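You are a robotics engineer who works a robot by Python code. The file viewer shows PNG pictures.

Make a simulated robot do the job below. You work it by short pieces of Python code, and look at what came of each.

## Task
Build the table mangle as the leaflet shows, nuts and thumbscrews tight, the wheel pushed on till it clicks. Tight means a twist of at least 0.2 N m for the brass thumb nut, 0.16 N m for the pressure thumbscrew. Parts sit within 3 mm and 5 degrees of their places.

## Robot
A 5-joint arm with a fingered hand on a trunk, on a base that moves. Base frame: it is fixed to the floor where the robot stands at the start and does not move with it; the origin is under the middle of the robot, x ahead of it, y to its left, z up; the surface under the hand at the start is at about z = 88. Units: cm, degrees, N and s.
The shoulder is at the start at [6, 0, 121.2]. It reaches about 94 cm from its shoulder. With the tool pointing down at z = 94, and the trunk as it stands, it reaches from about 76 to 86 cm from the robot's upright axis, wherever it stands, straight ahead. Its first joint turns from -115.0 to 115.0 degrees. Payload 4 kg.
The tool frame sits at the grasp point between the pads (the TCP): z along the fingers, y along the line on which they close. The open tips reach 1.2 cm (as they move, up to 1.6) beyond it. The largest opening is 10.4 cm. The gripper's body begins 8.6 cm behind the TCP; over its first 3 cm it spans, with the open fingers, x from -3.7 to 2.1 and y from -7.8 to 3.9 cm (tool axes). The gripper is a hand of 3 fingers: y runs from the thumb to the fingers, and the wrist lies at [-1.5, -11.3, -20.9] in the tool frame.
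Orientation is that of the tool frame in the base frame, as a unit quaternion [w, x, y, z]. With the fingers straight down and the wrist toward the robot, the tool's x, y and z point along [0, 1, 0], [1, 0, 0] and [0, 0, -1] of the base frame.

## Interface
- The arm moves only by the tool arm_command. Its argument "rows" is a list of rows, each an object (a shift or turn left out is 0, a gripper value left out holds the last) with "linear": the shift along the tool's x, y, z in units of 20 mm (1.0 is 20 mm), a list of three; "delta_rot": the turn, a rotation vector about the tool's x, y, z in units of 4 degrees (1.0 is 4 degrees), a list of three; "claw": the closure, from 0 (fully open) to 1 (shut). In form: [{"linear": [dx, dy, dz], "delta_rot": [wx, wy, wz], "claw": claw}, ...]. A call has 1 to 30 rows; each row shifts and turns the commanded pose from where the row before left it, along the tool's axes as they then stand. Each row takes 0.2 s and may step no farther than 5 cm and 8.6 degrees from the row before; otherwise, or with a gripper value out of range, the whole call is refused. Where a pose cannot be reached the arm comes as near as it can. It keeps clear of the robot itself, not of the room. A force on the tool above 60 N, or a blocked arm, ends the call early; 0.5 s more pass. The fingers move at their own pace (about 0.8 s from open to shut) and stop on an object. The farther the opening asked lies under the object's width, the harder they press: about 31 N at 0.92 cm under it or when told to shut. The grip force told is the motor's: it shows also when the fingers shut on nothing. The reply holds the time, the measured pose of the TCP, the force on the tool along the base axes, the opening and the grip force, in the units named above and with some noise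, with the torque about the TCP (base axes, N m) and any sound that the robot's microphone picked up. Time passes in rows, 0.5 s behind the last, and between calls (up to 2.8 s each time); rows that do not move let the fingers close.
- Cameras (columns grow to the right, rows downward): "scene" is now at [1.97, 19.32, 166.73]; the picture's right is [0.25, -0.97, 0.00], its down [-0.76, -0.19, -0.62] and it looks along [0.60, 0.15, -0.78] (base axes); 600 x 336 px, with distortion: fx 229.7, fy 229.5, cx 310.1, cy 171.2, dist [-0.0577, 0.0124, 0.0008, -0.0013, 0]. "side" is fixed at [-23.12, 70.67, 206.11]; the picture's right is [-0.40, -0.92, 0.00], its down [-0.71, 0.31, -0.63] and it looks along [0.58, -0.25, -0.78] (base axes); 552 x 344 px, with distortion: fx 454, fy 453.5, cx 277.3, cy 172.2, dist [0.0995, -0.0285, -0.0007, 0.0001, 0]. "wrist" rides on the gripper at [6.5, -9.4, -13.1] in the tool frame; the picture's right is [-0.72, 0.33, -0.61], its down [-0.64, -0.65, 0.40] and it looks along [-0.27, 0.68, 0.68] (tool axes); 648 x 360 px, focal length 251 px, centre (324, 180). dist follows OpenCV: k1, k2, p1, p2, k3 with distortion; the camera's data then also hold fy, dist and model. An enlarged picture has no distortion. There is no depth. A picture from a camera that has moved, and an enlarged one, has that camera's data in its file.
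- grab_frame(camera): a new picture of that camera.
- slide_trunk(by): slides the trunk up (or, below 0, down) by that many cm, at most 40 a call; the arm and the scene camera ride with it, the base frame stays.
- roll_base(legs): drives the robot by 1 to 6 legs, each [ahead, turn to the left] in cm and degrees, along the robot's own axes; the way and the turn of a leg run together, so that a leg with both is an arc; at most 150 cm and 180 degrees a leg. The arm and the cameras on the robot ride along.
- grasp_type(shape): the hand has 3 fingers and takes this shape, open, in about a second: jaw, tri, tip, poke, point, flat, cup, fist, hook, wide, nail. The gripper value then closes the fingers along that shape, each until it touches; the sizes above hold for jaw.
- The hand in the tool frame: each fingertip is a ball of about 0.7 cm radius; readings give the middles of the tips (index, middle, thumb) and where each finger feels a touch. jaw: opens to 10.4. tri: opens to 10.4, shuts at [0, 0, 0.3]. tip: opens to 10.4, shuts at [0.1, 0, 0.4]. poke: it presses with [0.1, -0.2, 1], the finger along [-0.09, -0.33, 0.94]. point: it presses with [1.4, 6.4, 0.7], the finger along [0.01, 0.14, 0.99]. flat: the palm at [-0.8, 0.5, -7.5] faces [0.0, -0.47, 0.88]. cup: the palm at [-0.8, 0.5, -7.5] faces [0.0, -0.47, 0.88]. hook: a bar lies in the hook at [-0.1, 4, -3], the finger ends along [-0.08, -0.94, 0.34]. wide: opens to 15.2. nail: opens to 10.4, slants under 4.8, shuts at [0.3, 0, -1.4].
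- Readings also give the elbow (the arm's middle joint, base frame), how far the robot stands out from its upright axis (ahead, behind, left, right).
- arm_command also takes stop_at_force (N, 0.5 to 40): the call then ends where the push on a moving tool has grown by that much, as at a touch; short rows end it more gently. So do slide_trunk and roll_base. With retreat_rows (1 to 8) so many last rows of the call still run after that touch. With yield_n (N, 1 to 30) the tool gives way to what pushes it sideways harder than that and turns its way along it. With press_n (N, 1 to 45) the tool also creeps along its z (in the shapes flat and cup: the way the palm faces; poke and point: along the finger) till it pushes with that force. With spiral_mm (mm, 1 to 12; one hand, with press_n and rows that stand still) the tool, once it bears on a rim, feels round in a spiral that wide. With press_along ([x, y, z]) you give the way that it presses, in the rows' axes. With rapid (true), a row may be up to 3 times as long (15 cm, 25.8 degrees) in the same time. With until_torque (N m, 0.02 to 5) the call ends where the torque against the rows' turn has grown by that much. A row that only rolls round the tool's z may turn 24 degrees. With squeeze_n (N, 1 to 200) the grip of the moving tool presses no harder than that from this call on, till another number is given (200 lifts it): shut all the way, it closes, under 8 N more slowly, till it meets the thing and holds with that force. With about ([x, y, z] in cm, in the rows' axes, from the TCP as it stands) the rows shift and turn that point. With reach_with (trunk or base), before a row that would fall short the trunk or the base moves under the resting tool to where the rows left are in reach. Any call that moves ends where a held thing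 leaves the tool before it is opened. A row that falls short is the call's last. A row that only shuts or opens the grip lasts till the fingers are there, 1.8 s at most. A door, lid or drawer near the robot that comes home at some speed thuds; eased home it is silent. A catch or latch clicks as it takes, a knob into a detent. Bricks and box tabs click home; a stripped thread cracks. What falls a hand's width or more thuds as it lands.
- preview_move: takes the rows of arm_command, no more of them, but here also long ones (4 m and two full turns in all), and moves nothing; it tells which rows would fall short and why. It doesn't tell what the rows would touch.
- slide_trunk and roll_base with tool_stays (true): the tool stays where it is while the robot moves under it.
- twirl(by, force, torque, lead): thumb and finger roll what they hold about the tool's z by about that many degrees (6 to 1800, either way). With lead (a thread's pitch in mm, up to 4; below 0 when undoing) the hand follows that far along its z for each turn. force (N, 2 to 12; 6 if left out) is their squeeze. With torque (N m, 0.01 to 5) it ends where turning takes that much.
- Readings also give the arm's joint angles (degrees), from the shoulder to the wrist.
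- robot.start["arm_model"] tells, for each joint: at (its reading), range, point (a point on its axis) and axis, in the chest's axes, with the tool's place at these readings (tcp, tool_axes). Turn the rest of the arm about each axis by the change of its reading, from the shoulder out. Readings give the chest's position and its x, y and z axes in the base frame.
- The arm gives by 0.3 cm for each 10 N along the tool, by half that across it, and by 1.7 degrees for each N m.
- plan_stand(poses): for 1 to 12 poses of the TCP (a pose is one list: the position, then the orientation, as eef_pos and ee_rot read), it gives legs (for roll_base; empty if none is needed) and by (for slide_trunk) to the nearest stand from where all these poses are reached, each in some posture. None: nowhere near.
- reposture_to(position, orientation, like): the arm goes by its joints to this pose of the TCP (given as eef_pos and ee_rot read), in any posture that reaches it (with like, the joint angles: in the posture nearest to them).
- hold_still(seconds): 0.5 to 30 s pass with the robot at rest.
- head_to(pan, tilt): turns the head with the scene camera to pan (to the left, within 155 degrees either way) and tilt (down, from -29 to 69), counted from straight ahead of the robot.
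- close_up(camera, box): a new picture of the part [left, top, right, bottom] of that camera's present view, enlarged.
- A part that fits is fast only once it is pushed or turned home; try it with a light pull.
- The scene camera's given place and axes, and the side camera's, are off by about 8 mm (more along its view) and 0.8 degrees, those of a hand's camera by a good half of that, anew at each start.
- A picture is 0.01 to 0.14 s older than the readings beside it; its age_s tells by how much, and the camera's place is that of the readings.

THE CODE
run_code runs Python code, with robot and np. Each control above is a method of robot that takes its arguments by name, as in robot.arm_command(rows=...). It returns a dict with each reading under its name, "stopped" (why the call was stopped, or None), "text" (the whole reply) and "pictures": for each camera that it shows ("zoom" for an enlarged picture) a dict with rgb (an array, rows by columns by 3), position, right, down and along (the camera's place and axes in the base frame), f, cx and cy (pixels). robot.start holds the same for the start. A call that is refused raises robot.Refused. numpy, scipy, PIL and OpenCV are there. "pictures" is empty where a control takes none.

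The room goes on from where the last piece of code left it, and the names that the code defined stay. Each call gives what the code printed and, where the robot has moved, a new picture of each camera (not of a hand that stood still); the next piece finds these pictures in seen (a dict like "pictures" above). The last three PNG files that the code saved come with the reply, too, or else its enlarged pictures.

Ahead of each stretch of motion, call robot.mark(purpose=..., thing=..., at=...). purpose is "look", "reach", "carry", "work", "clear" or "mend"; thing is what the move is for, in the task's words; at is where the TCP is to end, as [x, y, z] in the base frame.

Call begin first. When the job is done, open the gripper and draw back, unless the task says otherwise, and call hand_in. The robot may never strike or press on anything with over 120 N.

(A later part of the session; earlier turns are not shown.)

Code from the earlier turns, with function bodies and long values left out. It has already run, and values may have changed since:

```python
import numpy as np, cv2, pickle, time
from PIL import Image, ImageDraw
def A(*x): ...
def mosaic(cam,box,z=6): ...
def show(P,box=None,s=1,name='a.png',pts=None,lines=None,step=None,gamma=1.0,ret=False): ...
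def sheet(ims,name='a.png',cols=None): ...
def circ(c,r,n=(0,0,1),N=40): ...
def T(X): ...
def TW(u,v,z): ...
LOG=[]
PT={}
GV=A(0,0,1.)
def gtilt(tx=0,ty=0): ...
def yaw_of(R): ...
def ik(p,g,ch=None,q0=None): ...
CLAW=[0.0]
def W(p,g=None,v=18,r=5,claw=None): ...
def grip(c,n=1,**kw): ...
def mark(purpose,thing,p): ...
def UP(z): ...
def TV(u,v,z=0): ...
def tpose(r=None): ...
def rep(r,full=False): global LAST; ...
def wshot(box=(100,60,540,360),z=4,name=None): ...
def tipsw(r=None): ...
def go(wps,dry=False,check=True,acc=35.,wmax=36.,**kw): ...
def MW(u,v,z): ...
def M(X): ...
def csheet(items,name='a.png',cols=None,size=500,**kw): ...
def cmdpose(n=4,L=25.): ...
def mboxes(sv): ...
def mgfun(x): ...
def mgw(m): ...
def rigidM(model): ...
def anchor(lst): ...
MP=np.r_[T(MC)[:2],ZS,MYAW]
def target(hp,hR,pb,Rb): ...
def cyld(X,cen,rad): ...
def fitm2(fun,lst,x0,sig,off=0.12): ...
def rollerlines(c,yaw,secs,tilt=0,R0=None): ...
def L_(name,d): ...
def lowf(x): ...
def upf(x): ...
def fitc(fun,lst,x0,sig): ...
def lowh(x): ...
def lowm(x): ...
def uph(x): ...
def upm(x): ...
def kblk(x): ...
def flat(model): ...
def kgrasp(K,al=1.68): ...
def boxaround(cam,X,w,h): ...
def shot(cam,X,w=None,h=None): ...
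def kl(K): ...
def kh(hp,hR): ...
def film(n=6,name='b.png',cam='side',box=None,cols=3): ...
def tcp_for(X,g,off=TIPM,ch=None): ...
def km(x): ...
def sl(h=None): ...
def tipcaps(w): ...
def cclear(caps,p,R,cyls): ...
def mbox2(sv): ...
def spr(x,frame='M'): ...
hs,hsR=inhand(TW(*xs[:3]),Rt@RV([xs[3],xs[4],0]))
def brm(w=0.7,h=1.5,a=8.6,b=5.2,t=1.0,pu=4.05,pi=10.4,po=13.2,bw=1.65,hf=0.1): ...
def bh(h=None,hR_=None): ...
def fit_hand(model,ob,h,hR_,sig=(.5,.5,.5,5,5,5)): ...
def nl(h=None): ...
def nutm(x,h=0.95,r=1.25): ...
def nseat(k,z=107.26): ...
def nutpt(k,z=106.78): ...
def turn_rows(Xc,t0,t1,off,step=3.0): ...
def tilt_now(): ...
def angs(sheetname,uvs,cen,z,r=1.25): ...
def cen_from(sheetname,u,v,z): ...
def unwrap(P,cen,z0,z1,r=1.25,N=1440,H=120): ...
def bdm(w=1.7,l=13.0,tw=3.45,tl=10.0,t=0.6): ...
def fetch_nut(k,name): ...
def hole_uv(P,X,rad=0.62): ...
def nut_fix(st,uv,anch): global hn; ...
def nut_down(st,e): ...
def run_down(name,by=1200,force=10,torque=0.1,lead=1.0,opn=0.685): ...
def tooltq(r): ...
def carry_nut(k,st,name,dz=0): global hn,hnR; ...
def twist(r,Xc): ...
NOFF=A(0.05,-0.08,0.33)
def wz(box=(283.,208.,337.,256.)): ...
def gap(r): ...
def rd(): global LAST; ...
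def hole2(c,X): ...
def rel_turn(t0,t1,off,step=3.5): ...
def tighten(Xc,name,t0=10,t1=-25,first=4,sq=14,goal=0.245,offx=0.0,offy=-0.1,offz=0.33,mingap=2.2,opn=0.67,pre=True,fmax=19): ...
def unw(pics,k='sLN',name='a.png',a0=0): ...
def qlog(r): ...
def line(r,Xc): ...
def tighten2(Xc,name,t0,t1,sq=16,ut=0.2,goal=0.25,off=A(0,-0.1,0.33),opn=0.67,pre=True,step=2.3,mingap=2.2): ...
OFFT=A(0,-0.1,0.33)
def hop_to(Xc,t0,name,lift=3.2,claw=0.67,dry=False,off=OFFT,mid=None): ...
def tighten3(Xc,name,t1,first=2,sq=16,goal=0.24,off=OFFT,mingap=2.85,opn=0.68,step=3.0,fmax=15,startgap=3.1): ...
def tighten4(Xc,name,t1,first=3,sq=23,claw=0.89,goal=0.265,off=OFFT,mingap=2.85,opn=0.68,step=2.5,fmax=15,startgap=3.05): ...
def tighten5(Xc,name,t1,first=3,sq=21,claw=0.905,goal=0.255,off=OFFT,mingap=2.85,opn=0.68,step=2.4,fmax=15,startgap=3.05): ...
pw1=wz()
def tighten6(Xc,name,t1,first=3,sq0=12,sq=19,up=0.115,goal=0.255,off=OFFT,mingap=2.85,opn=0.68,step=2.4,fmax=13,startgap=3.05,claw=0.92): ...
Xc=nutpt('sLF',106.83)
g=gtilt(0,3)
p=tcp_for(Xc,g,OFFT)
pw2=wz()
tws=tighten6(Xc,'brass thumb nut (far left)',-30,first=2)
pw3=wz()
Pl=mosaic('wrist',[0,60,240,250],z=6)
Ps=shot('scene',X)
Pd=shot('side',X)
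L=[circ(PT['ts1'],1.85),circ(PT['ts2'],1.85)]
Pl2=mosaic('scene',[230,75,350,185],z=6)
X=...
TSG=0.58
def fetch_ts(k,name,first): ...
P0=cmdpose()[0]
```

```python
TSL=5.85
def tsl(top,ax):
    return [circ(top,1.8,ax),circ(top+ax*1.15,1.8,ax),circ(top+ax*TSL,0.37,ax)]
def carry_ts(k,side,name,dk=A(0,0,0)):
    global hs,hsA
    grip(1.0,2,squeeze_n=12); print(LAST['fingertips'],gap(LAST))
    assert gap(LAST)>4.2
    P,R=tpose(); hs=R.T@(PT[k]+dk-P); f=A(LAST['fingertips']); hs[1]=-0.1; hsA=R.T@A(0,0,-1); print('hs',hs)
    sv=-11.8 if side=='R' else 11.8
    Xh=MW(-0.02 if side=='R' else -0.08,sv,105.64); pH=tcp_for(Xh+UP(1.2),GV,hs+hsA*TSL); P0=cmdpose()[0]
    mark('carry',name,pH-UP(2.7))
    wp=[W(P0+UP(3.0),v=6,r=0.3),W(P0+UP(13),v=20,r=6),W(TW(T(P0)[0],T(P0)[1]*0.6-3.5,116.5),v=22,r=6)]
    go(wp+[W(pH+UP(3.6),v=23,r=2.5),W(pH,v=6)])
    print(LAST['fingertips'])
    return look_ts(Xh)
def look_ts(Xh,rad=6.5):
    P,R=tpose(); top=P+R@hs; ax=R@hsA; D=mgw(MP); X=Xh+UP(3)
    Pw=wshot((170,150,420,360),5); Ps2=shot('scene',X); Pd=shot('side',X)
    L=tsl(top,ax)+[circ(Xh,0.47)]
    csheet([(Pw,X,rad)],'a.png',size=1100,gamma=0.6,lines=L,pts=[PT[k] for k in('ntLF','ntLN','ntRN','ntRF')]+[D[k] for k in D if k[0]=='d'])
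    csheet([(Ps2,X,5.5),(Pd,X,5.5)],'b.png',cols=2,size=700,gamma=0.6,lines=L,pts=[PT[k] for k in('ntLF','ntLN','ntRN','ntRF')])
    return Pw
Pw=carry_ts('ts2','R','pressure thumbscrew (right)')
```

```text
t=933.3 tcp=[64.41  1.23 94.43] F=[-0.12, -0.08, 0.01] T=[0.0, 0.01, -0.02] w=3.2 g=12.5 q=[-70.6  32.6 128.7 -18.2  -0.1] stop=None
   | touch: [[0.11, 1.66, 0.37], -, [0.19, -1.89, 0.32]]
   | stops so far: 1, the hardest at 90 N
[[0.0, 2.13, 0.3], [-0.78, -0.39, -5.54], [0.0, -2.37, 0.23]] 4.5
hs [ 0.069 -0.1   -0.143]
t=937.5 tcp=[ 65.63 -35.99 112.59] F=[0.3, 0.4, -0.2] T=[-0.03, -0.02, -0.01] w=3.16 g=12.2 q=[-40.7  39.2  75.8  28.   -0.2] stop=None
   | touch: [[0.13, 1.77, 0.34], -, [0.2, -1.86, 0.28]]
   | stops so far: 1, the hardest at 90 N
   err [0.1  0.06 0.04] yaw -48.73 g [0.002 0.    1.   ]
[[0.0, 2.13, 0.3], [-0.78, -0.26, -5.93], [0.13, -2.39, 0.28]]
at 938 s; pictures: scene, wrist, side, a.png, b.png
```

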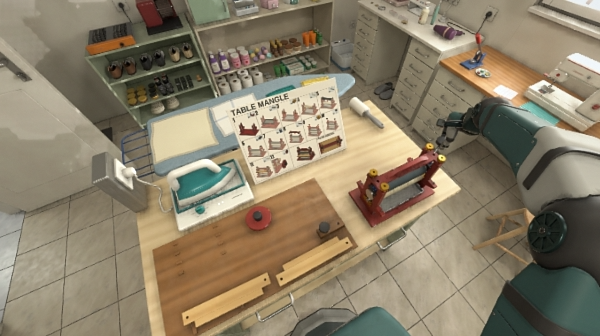

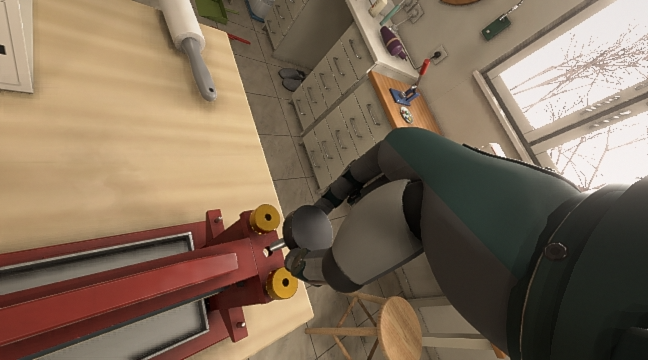

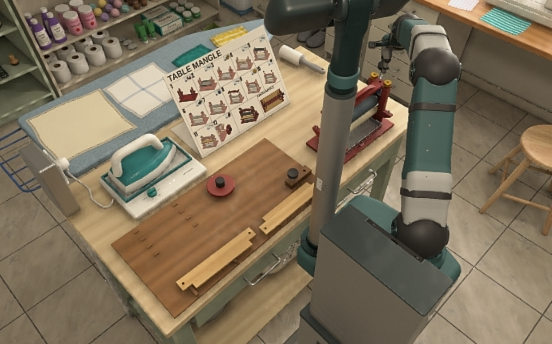

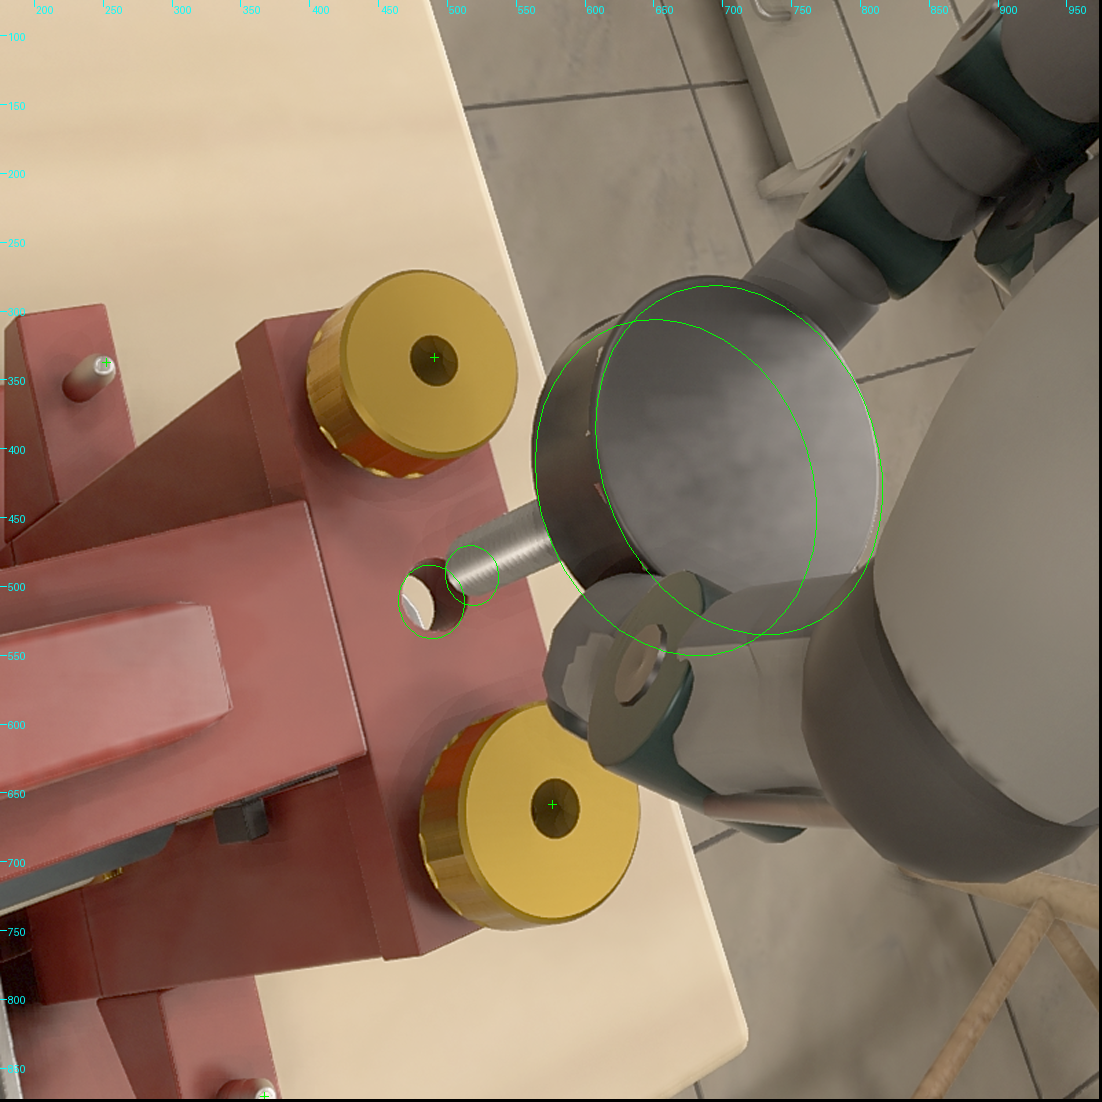

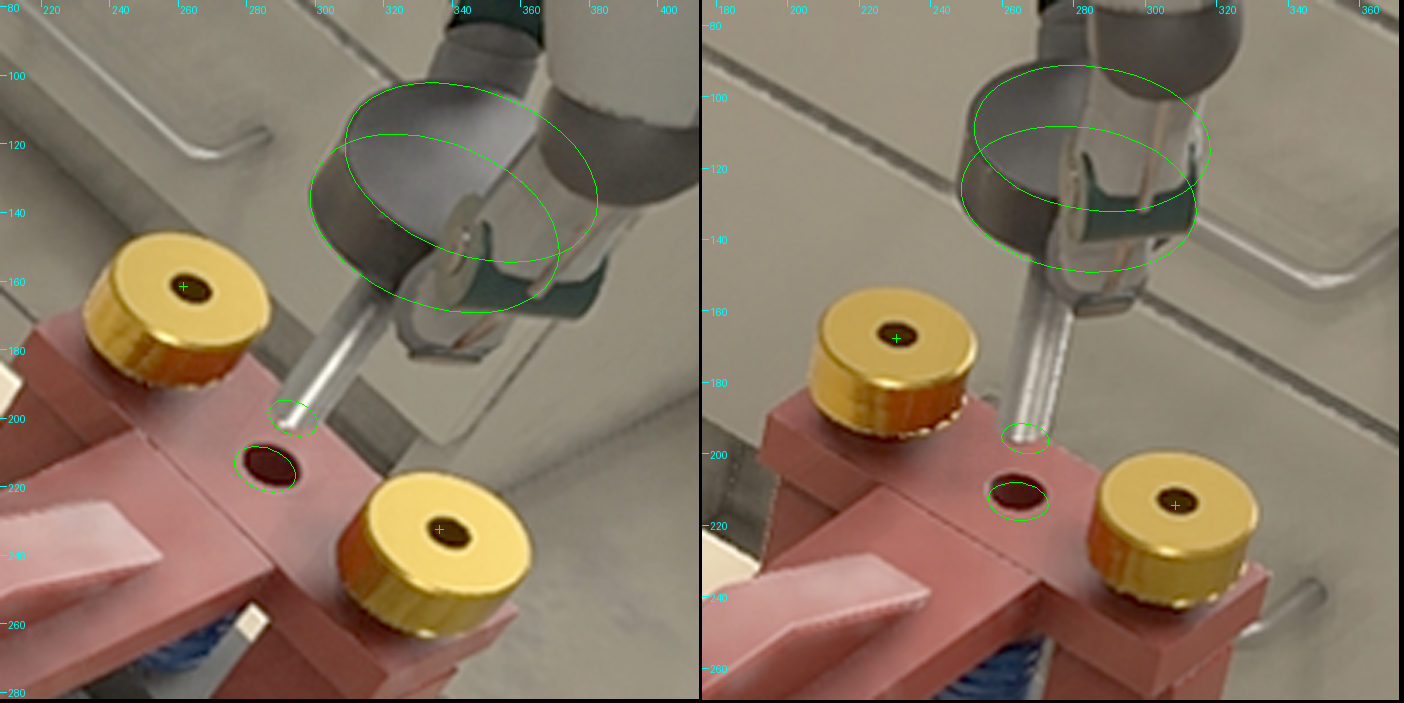

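```python
def ts_down(e,zt=103.9):
    Pc=cmdpose()[0]; P,R=tpose(); z=(P+R@(hs+hsA*TSL))[2]
    go([W(Pc-e-UP(0.7),v=2.5,r=0.2),W(Pc-e-UP(z-zt),v=1.4)],stop_at_force=4)
    P,R=tpose(); t=M(P+R@(hs+hsA*TSL)); print('tip',t,'knob top',M(P+R@hs),LAST['fingertips']); return t
ts_down(TV(0.08,0.05))
Pw=look_ts(MW(0.05,-11.8,105.64),5.5)
```

```text
t=940.3 tcp=[ 65.43 -36.13 110.14] F=[-0.1, -1.0, 0.7] T=[0.0, 0.0, 0.0] w=3.11 g=12.0 q=[-40.5  40.8  77.2  25.1  -0.3] stop=stopped in row 11: the force on the tool changed by as much as was asked; the commanded pose now lies on the row's line, as far along as the tool got
   | touch: [[0.17, 1.67, 0.43], -, [0.2, -1.72, 0.28]]
   | stops so far: 1, the hardest at 90 N
   | stopped in row 11: the force on the tool changed by as much as was asked; the commanded pose now lies on the row's line, as far along as the tool got
   err [-0.06 -0.04  0.59] yaw -48.85 g [0.003 0.002 1.   ]
tip [ -0.14 -11.88 104.44] knob top [ -0.13 -11.88 110.29] [[0.0, 2.11, 0.39], [-0.82, -0.24, -5.86], [0.03, -2.28, 0.31]]
at 946 s; pictures: scene, wrist, side, a.png, b.png
```

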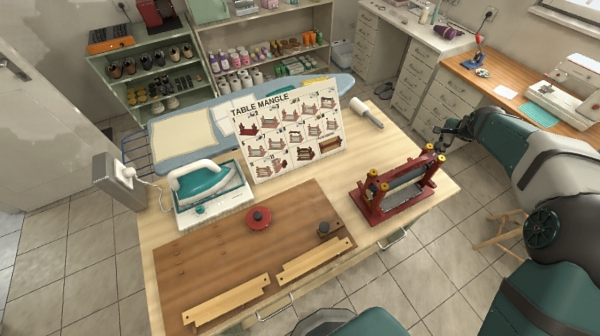

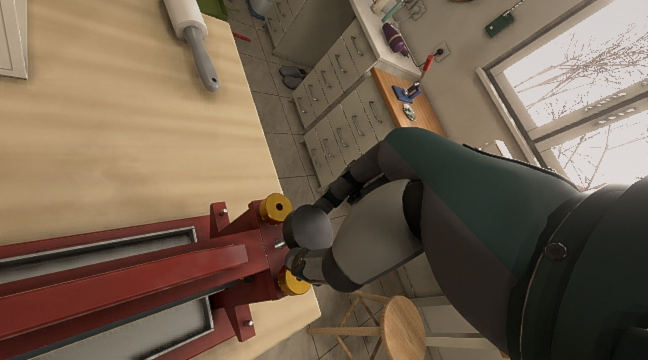

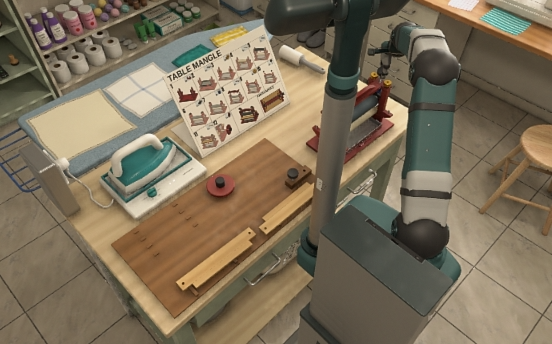

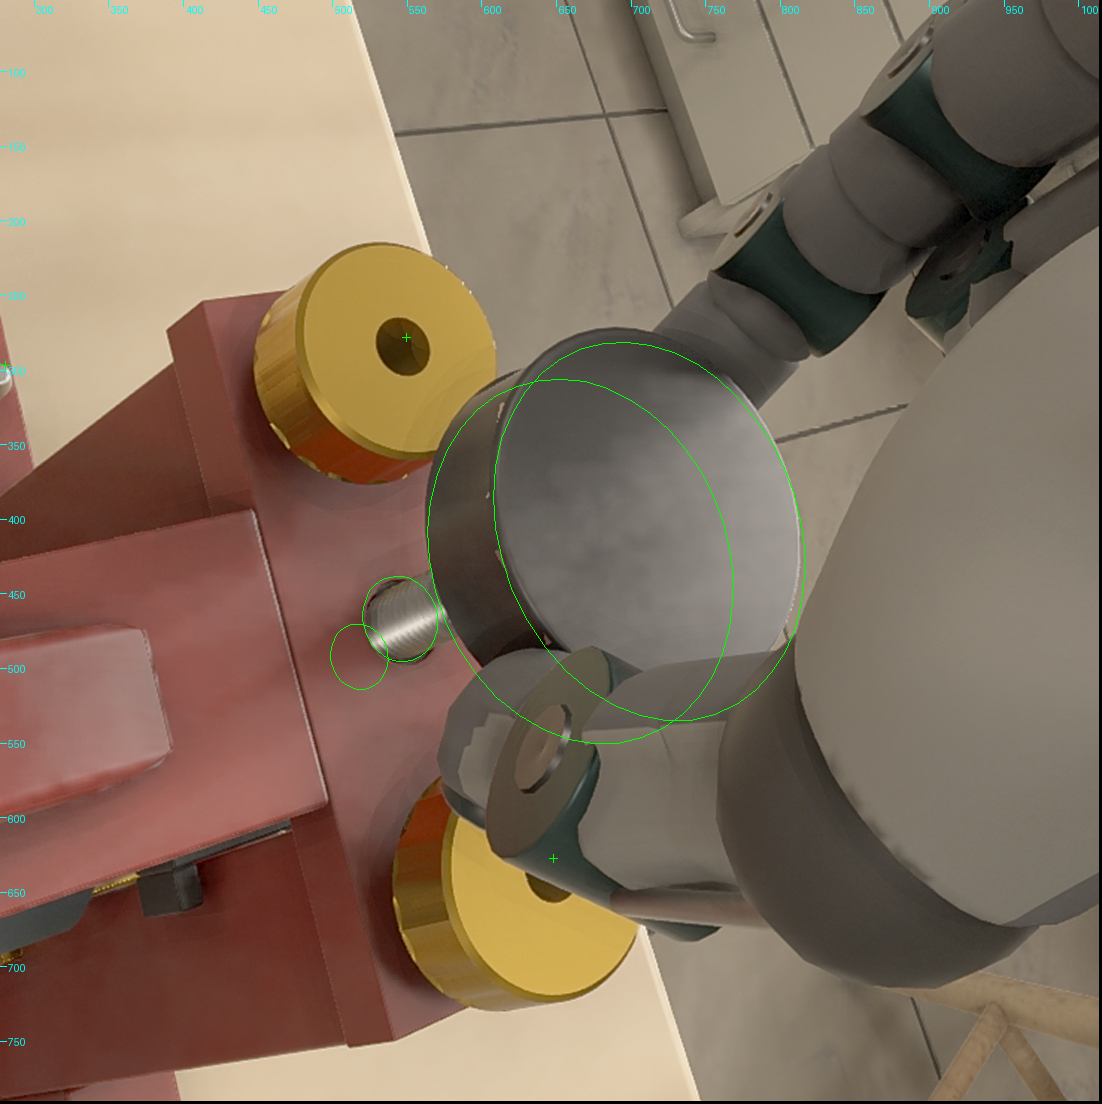

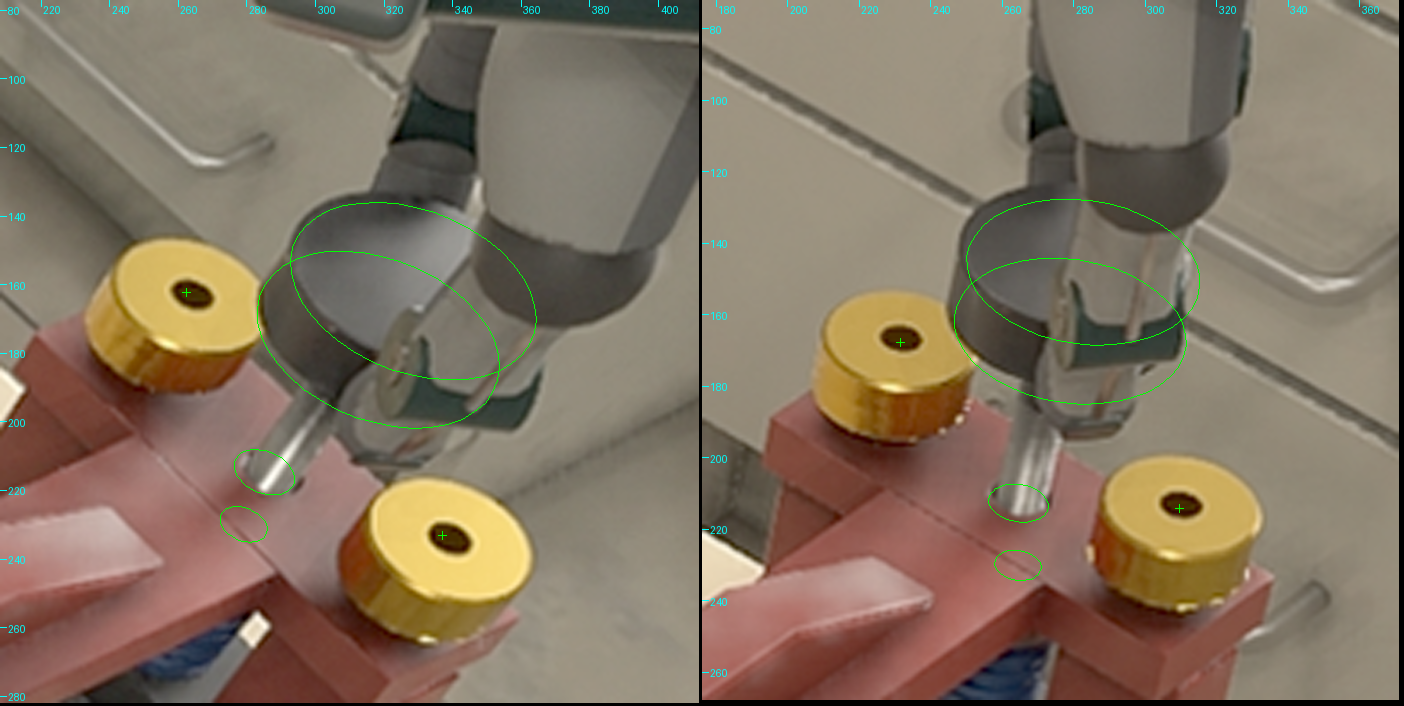

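```python
z0=M(tpose()[0])[2]
mark('work','pressure thumbscrew (right)',tpose()[0]-UP(0.35))
r=rep(robot.twirl(by=1200,force=12,torque=0.18,lead=1.1))
if 'no room' in str(r['stopped']): grip(0.55,1)
print(M(tpose()[0]),LAST['fingertips'])
Pw=look_ts(MW(0.05,-11.8,105.64),5.5)
```

```text
t=983.9 tcp=[ 65.53 -36.05 110.02] F=[0.1, -0.9, 0.3] T=[0.02, 0.01, 0.02] w=3.69 g=0.0 q=[-40.6  40.8  77.5  24.6   0. ] stop=the twist at the wrist rose to the torque asked for
   | stops so far: 1, the hardest at 90 N
   | fingers rolled: 786.0
   | strokes: 19
   | stopped: the twist at the wrist rose to the torque asked for
[ -0.02 -11.91 110.02] [[-0.16, 2.59, 0.28], [-0.89, -0.2, -5.2], [0.21, -2.69, 0.3]]
at 985 s; pictures: scene, wrist, side, a.png, b.png
```

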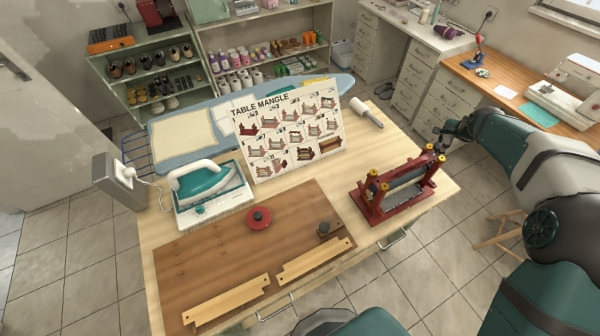

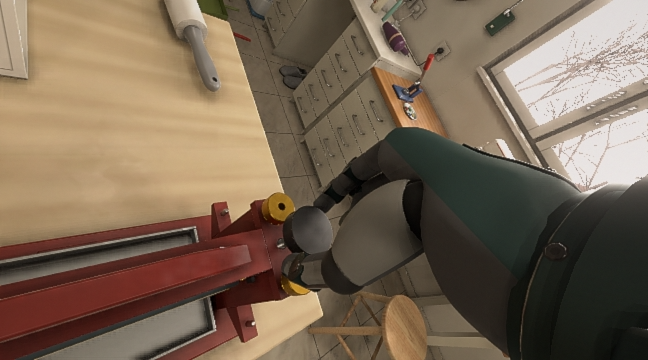

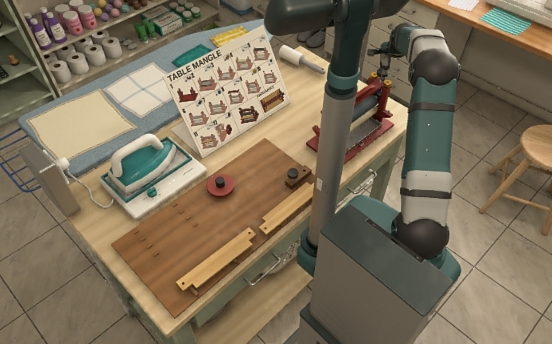

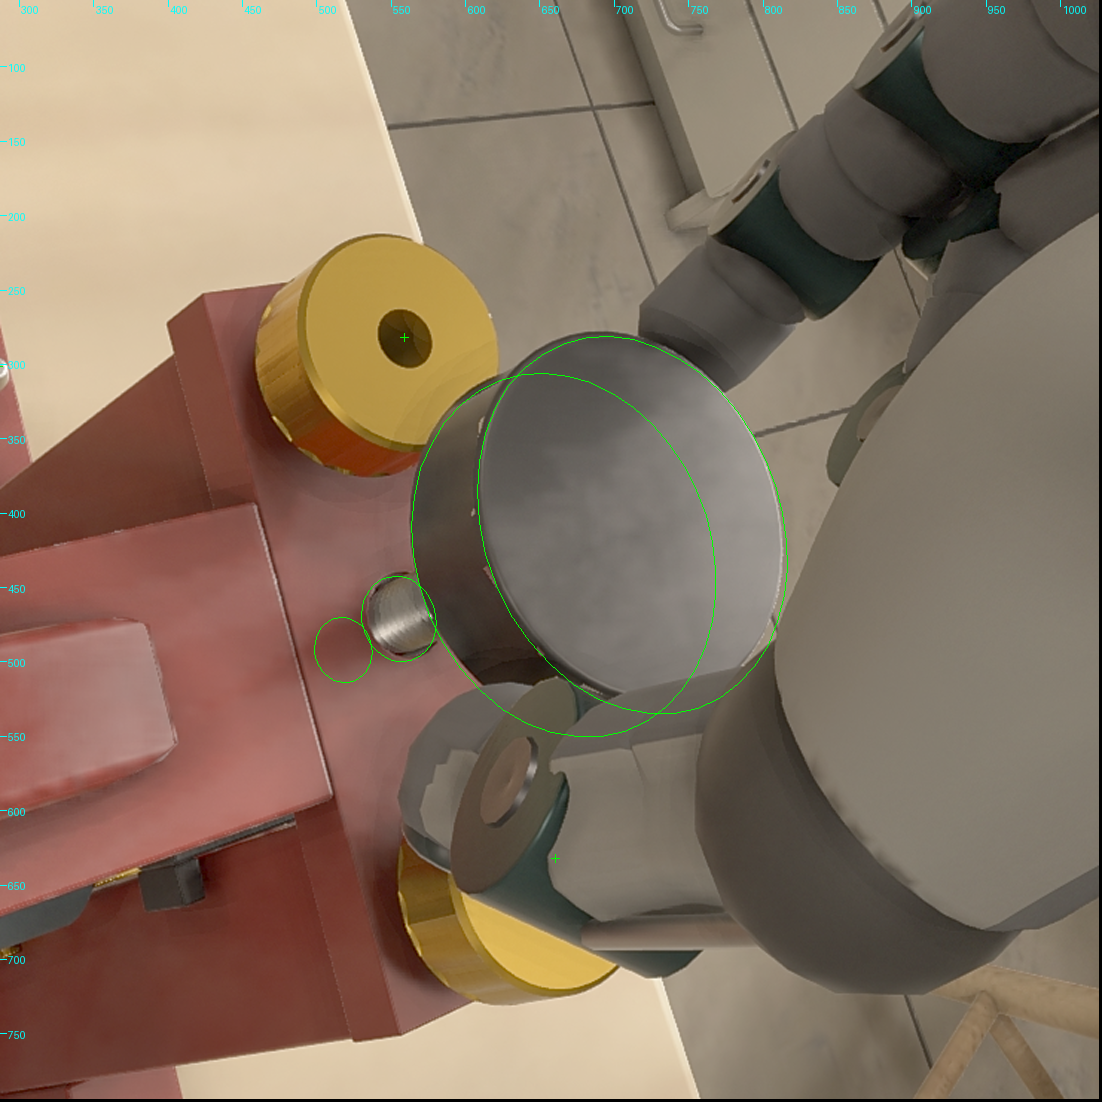

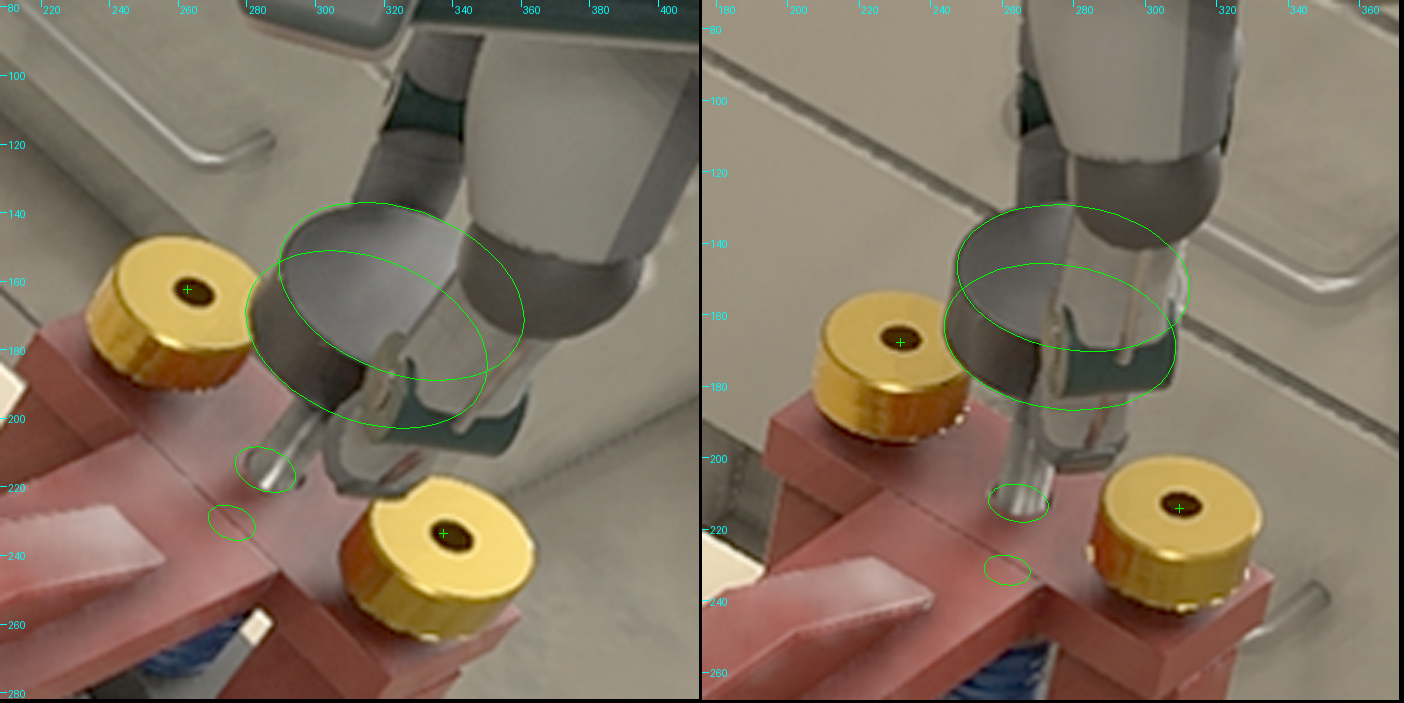

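```python
pk0=wz()
r=rep(robot.twirl(by=90,force=12,torque=0.22,lead=1.1))
if 'no room' in str(r['stopped']): grip(0.55,1)
print(M(tpose()[0]),LAST['fingertips'])
pk1=wz()
sheet([Image.fromarray((255*(np.asarray(p['rgb'])/255.)**0.5).astype(np.uint8)) for p in (pk0,pk1)],'a.png')
```

```text
t=997.6 tcp=[ 65.49 -36.   109.93] F=[-0.34, 0.01, -0.13] T=[0.03, -0.03, -0.03] w=3.03 g=12.3 q=[-40.6  40.8  77.6  24.6   0. ] stop=the wrist has no room to roll
   | touch: [[0.11, 1.83, 0.36], -, [0.05, -1.75, 0.34]]
   | stops so far: 1, the hardest at 90 N
   | fingers rolled: 39.0
   | strokes: 2
   | stopped: the wrist has no room to roll
t=999.1 tcp=[ 65.54 -36.04 110.01] F=[-0.17, 0.11, -0.01] T=[-0.03, 0.01, -0.03] w=4.72 g=0.1 q=[-40.6  40.8  77.5  24.6   0. ] stop=None
   | stops so far: 1, the hardest at 90 N
[ -0.   -11.9  110.01] [[0.02, 3.08, 0.39], [-0.77, -0.37, -4.91], [0.02, -3.19, 0.27]]
at 1000 s; pictures: scene, wrist, side, a.png
```

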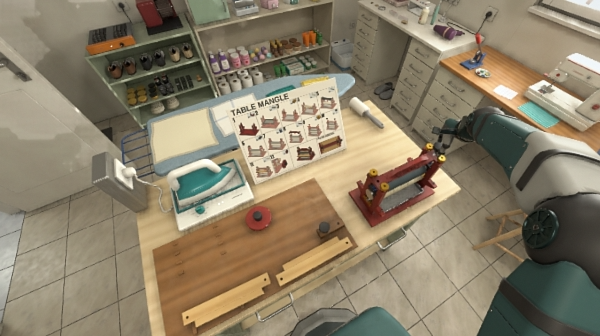

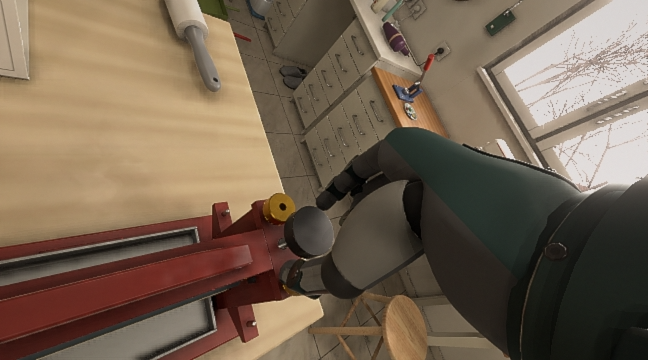

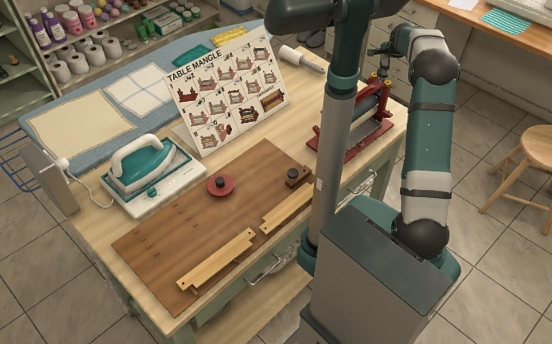

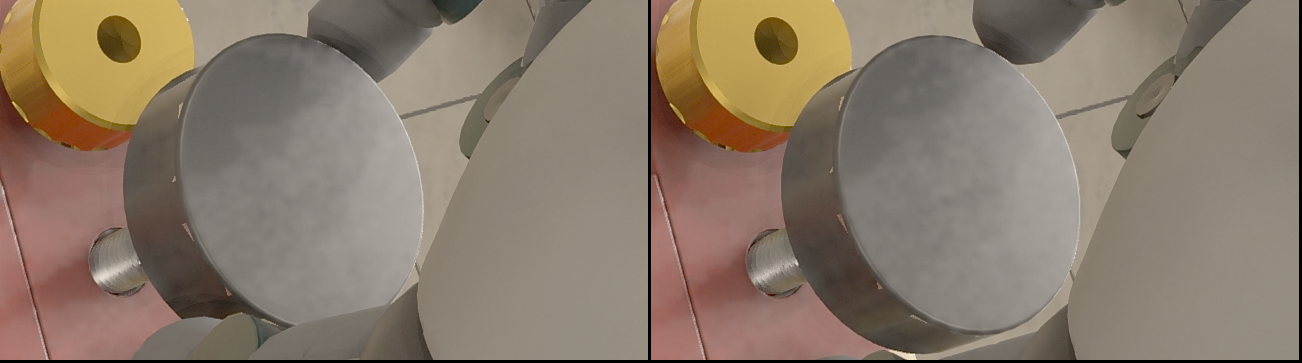

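```python
P,R=tpose(); Xk=P+R@A(0.05,-0.1,0.36)
tws=tighten6(Xk,'pressure thumbscrew (right)',-24,first=2,sq0=15,sq=19,up=0.1,goal=0.21,mingap=3.9,opn=0.54,startgap=4.1,claw=0.82,off=A(0.03,-0.1,0.33))
print(tws)
```

```text
tilt 0.002630755997785338 part in tool [ 0.05 -0.1   0.36]
  >> 1001.7 tilt 0 [0.15 2.22 0.4 ] [ 0.02 -2.36  0.36] gap 4.58 15.0 (array([-0.027, -0.008,  0.02 ]), array([-1.2,  1.9, -0.4])) part [ 0.18 -0.1   0.35] TWIST -0.019  
  >> 1002.4 tilt -5 [0.15 2.22 0.4 ] [-0.14 -2.27  0.29] gap 4.5 15.3 (array([ 0.001,  0.006, -0.11 ]), array([0.6, 2.3, 0.5])) part [ 0.04 -0.08  0.31] TWIST 0.112  
  >> 1003.1 tilt -7 [0.08 2.18 0.41] [-0.32 -2.39  0.31] gap 4.59 18.6 (array([ 0.067, -0.023, -0.173]), array([ 1.2,  2.1, -0.8])) part [-0.1  -0.11  0.33] TWIST 0.18  
  >> 1003.8 tilt -9 [0.08 2.18 0.41] [-0.4  -2.18  0.22] gap 4.39 18.9 (array([-0.039, -0.019, -0.28 ]), array([ 1. ,  1.8, -0.9])) part [-0.16 -0.05  0.31] TWIST 0.268  
t=1005.2 tcp=[ 65.43 -36.03 109.92] F=[0.89, -0.35, 0.62] T=[0.01, -0.01, 0.03] w=4.81 g=0.1 q=[-39.8  39.8  80.3  21.9  15.6] stop=None
   | stops so far: 1, the hardest at 90 N
[0.11, 0.18, 0.27]
at 1005 s; pictures: scene, wrist, side
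```

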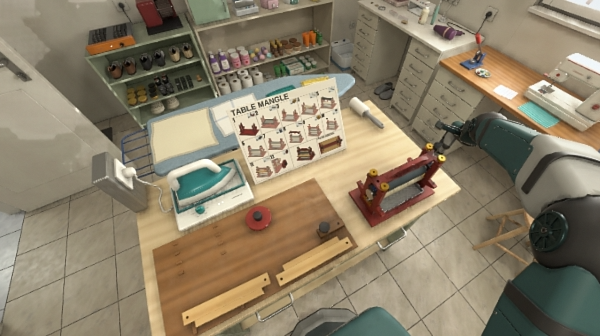

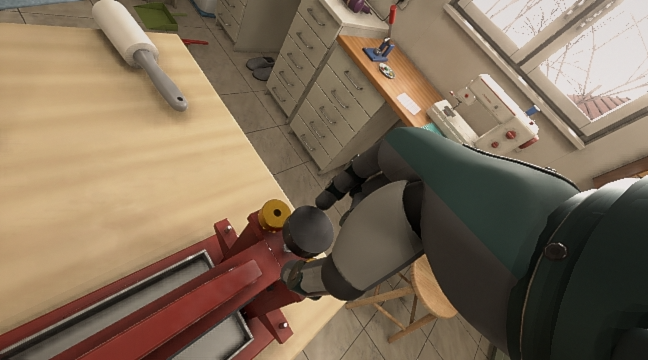

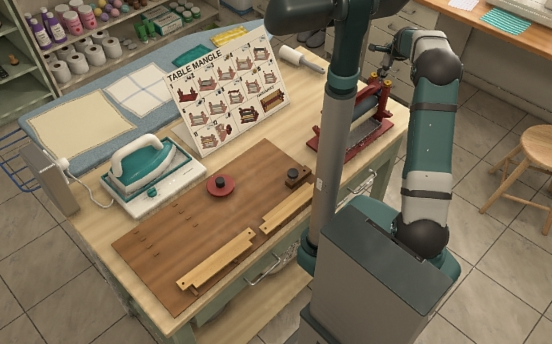

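```python
from collections import Counter
print(Counter(k for x in LOG for k in x))
P0=cmdpose()[0]
Pw=fetch_ts('ts1','pressure thumbscrew (left)',[W(P0+UP(3.6),v=10,r=2.0),W(TW(64.8,-6.0,112.5),GV,v=23,r=9,claw=0.52)])
```

```text
Counter({'stopped': 311, 'text': 311, 't': 311, 'eef_pos': 311, 'ee_rot': 311, 'wrist_force': 311, 'ft_torque': 311, 'gripper_width': 311, 'grasp_force': 311, 'shape': 311, 'fingertips': 311, 'joint angles': 311, 'elbow': 311, 'trunk travel left (down, up)': 311, 'robot x, y, heading': 311, 'stands out': 311, 'chest position': 311, 'chest axes': 311, 'head pan, tilt': 311, 'stand': 311, "joints allow a turn about the tool's z of": 263, 'touch': 193, 'stops so far': 139, 'mean force': 83, 'fingers rolled': 7, 'strokes': 7, 'stopped in row 7': 4, 'stopped in row 9': 3, 'stopped in row 6': 2, 'cut short': 1, 'stopped in row 8': 1, 'stopped in row 20': 1, 'stopped in row 5': 1, 'stopped in row 2': 1, 'stopped in row 1': 1, 'stopped in row 11': 1})
t=1010.2 tcp=[64.44  6.78 94.26] F=[0.0, -0.1, 0.3] T=[0.01, -0.03, -0.02] w=4.88 g=0.1 q=[-77.1  31.9 131.2 -20.1   0.1] stop=None
   | stops so far: 1, the hardest at 90 N
   err [ 0.01  0.02 -0.07] yaw -12.57 g [-0.001  0.     1.   ]
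knob top in tool [ 0.031 -0.091 -0.318]
at 1010 s; pictures: scene, wrist, side, a.png
```

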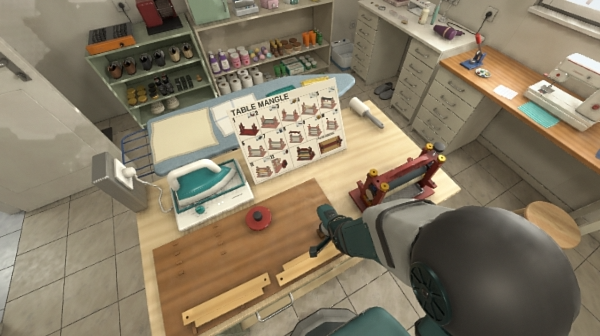

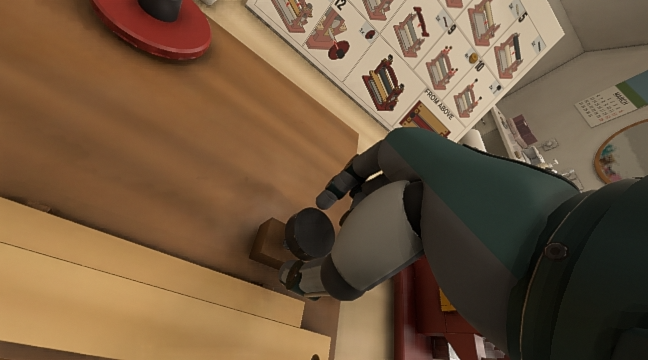

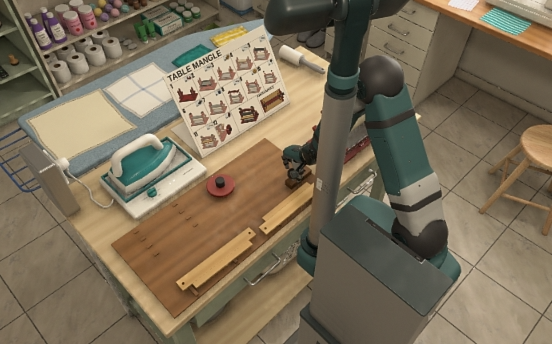

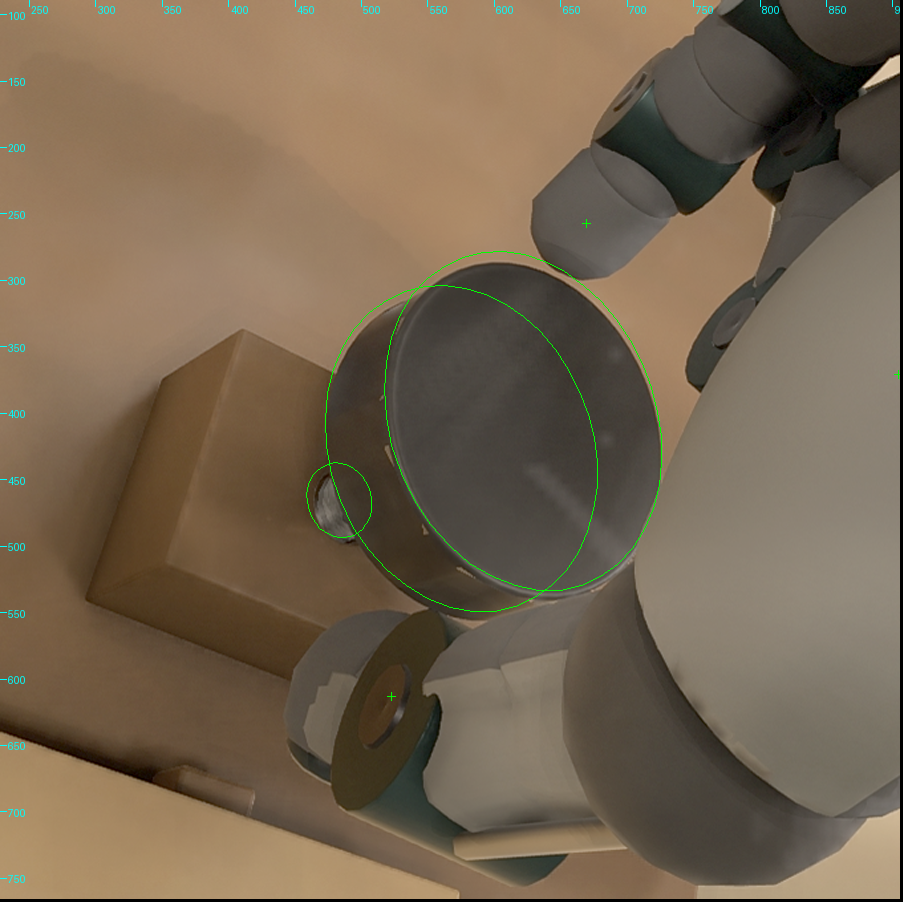

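```python
P,R=tpose()
Pw=carry_ts('ts1','L','pressure thumbscrew (left)',dk=R@A(-0.08,-0.05,0.02))
```

```text
t=1011.7 tcp=[64.43  6.77 94.26] F=[0.1, -0.06, -0.12] T=[-0.03, 0.0, 0.02] w=3.31 g=11.6 q=[-77.1  31.9 131.2 -20.1   0. ] stop=None
   | touch: [[-0.05, 1.74, 0.43], -, [0.09, -1.98, 0.27]]
   | stops so far: 1, the hardest at 90 N
[[-0.01, 2.15, 0.34], [-0.92, -0.4, -5.14], [0.07, -2.37, 0.19]] 4.52
hs [-0.038 -0.1   -0.295]
t=1015.2 tcp=[ 66.06 -12.41 112.49] F=[-0.4, 0.5, 0.0] T=[0.0, -0.03, 0.0] w=3.05 g=12.2 q=[-57.6  16.7 111.9  14.4  -0.5] stop=None
   | touch: [[-0.03, 1.67, 0.35], -, [0.14, -1.79, 0.29]]
   | stops so far: 1, the hardest at 90 N
   err [ 0.05 -0.05  0.09] yaw -31.59 g [0.005 0.    1.   ]
[[0.1, 2.14, 0.37], [-0.85, -0.32, -5.77], [0.05, -2.28, 0.26]]
at 1015 s; pictures: scene, wrist, side, a.png, b.png
```

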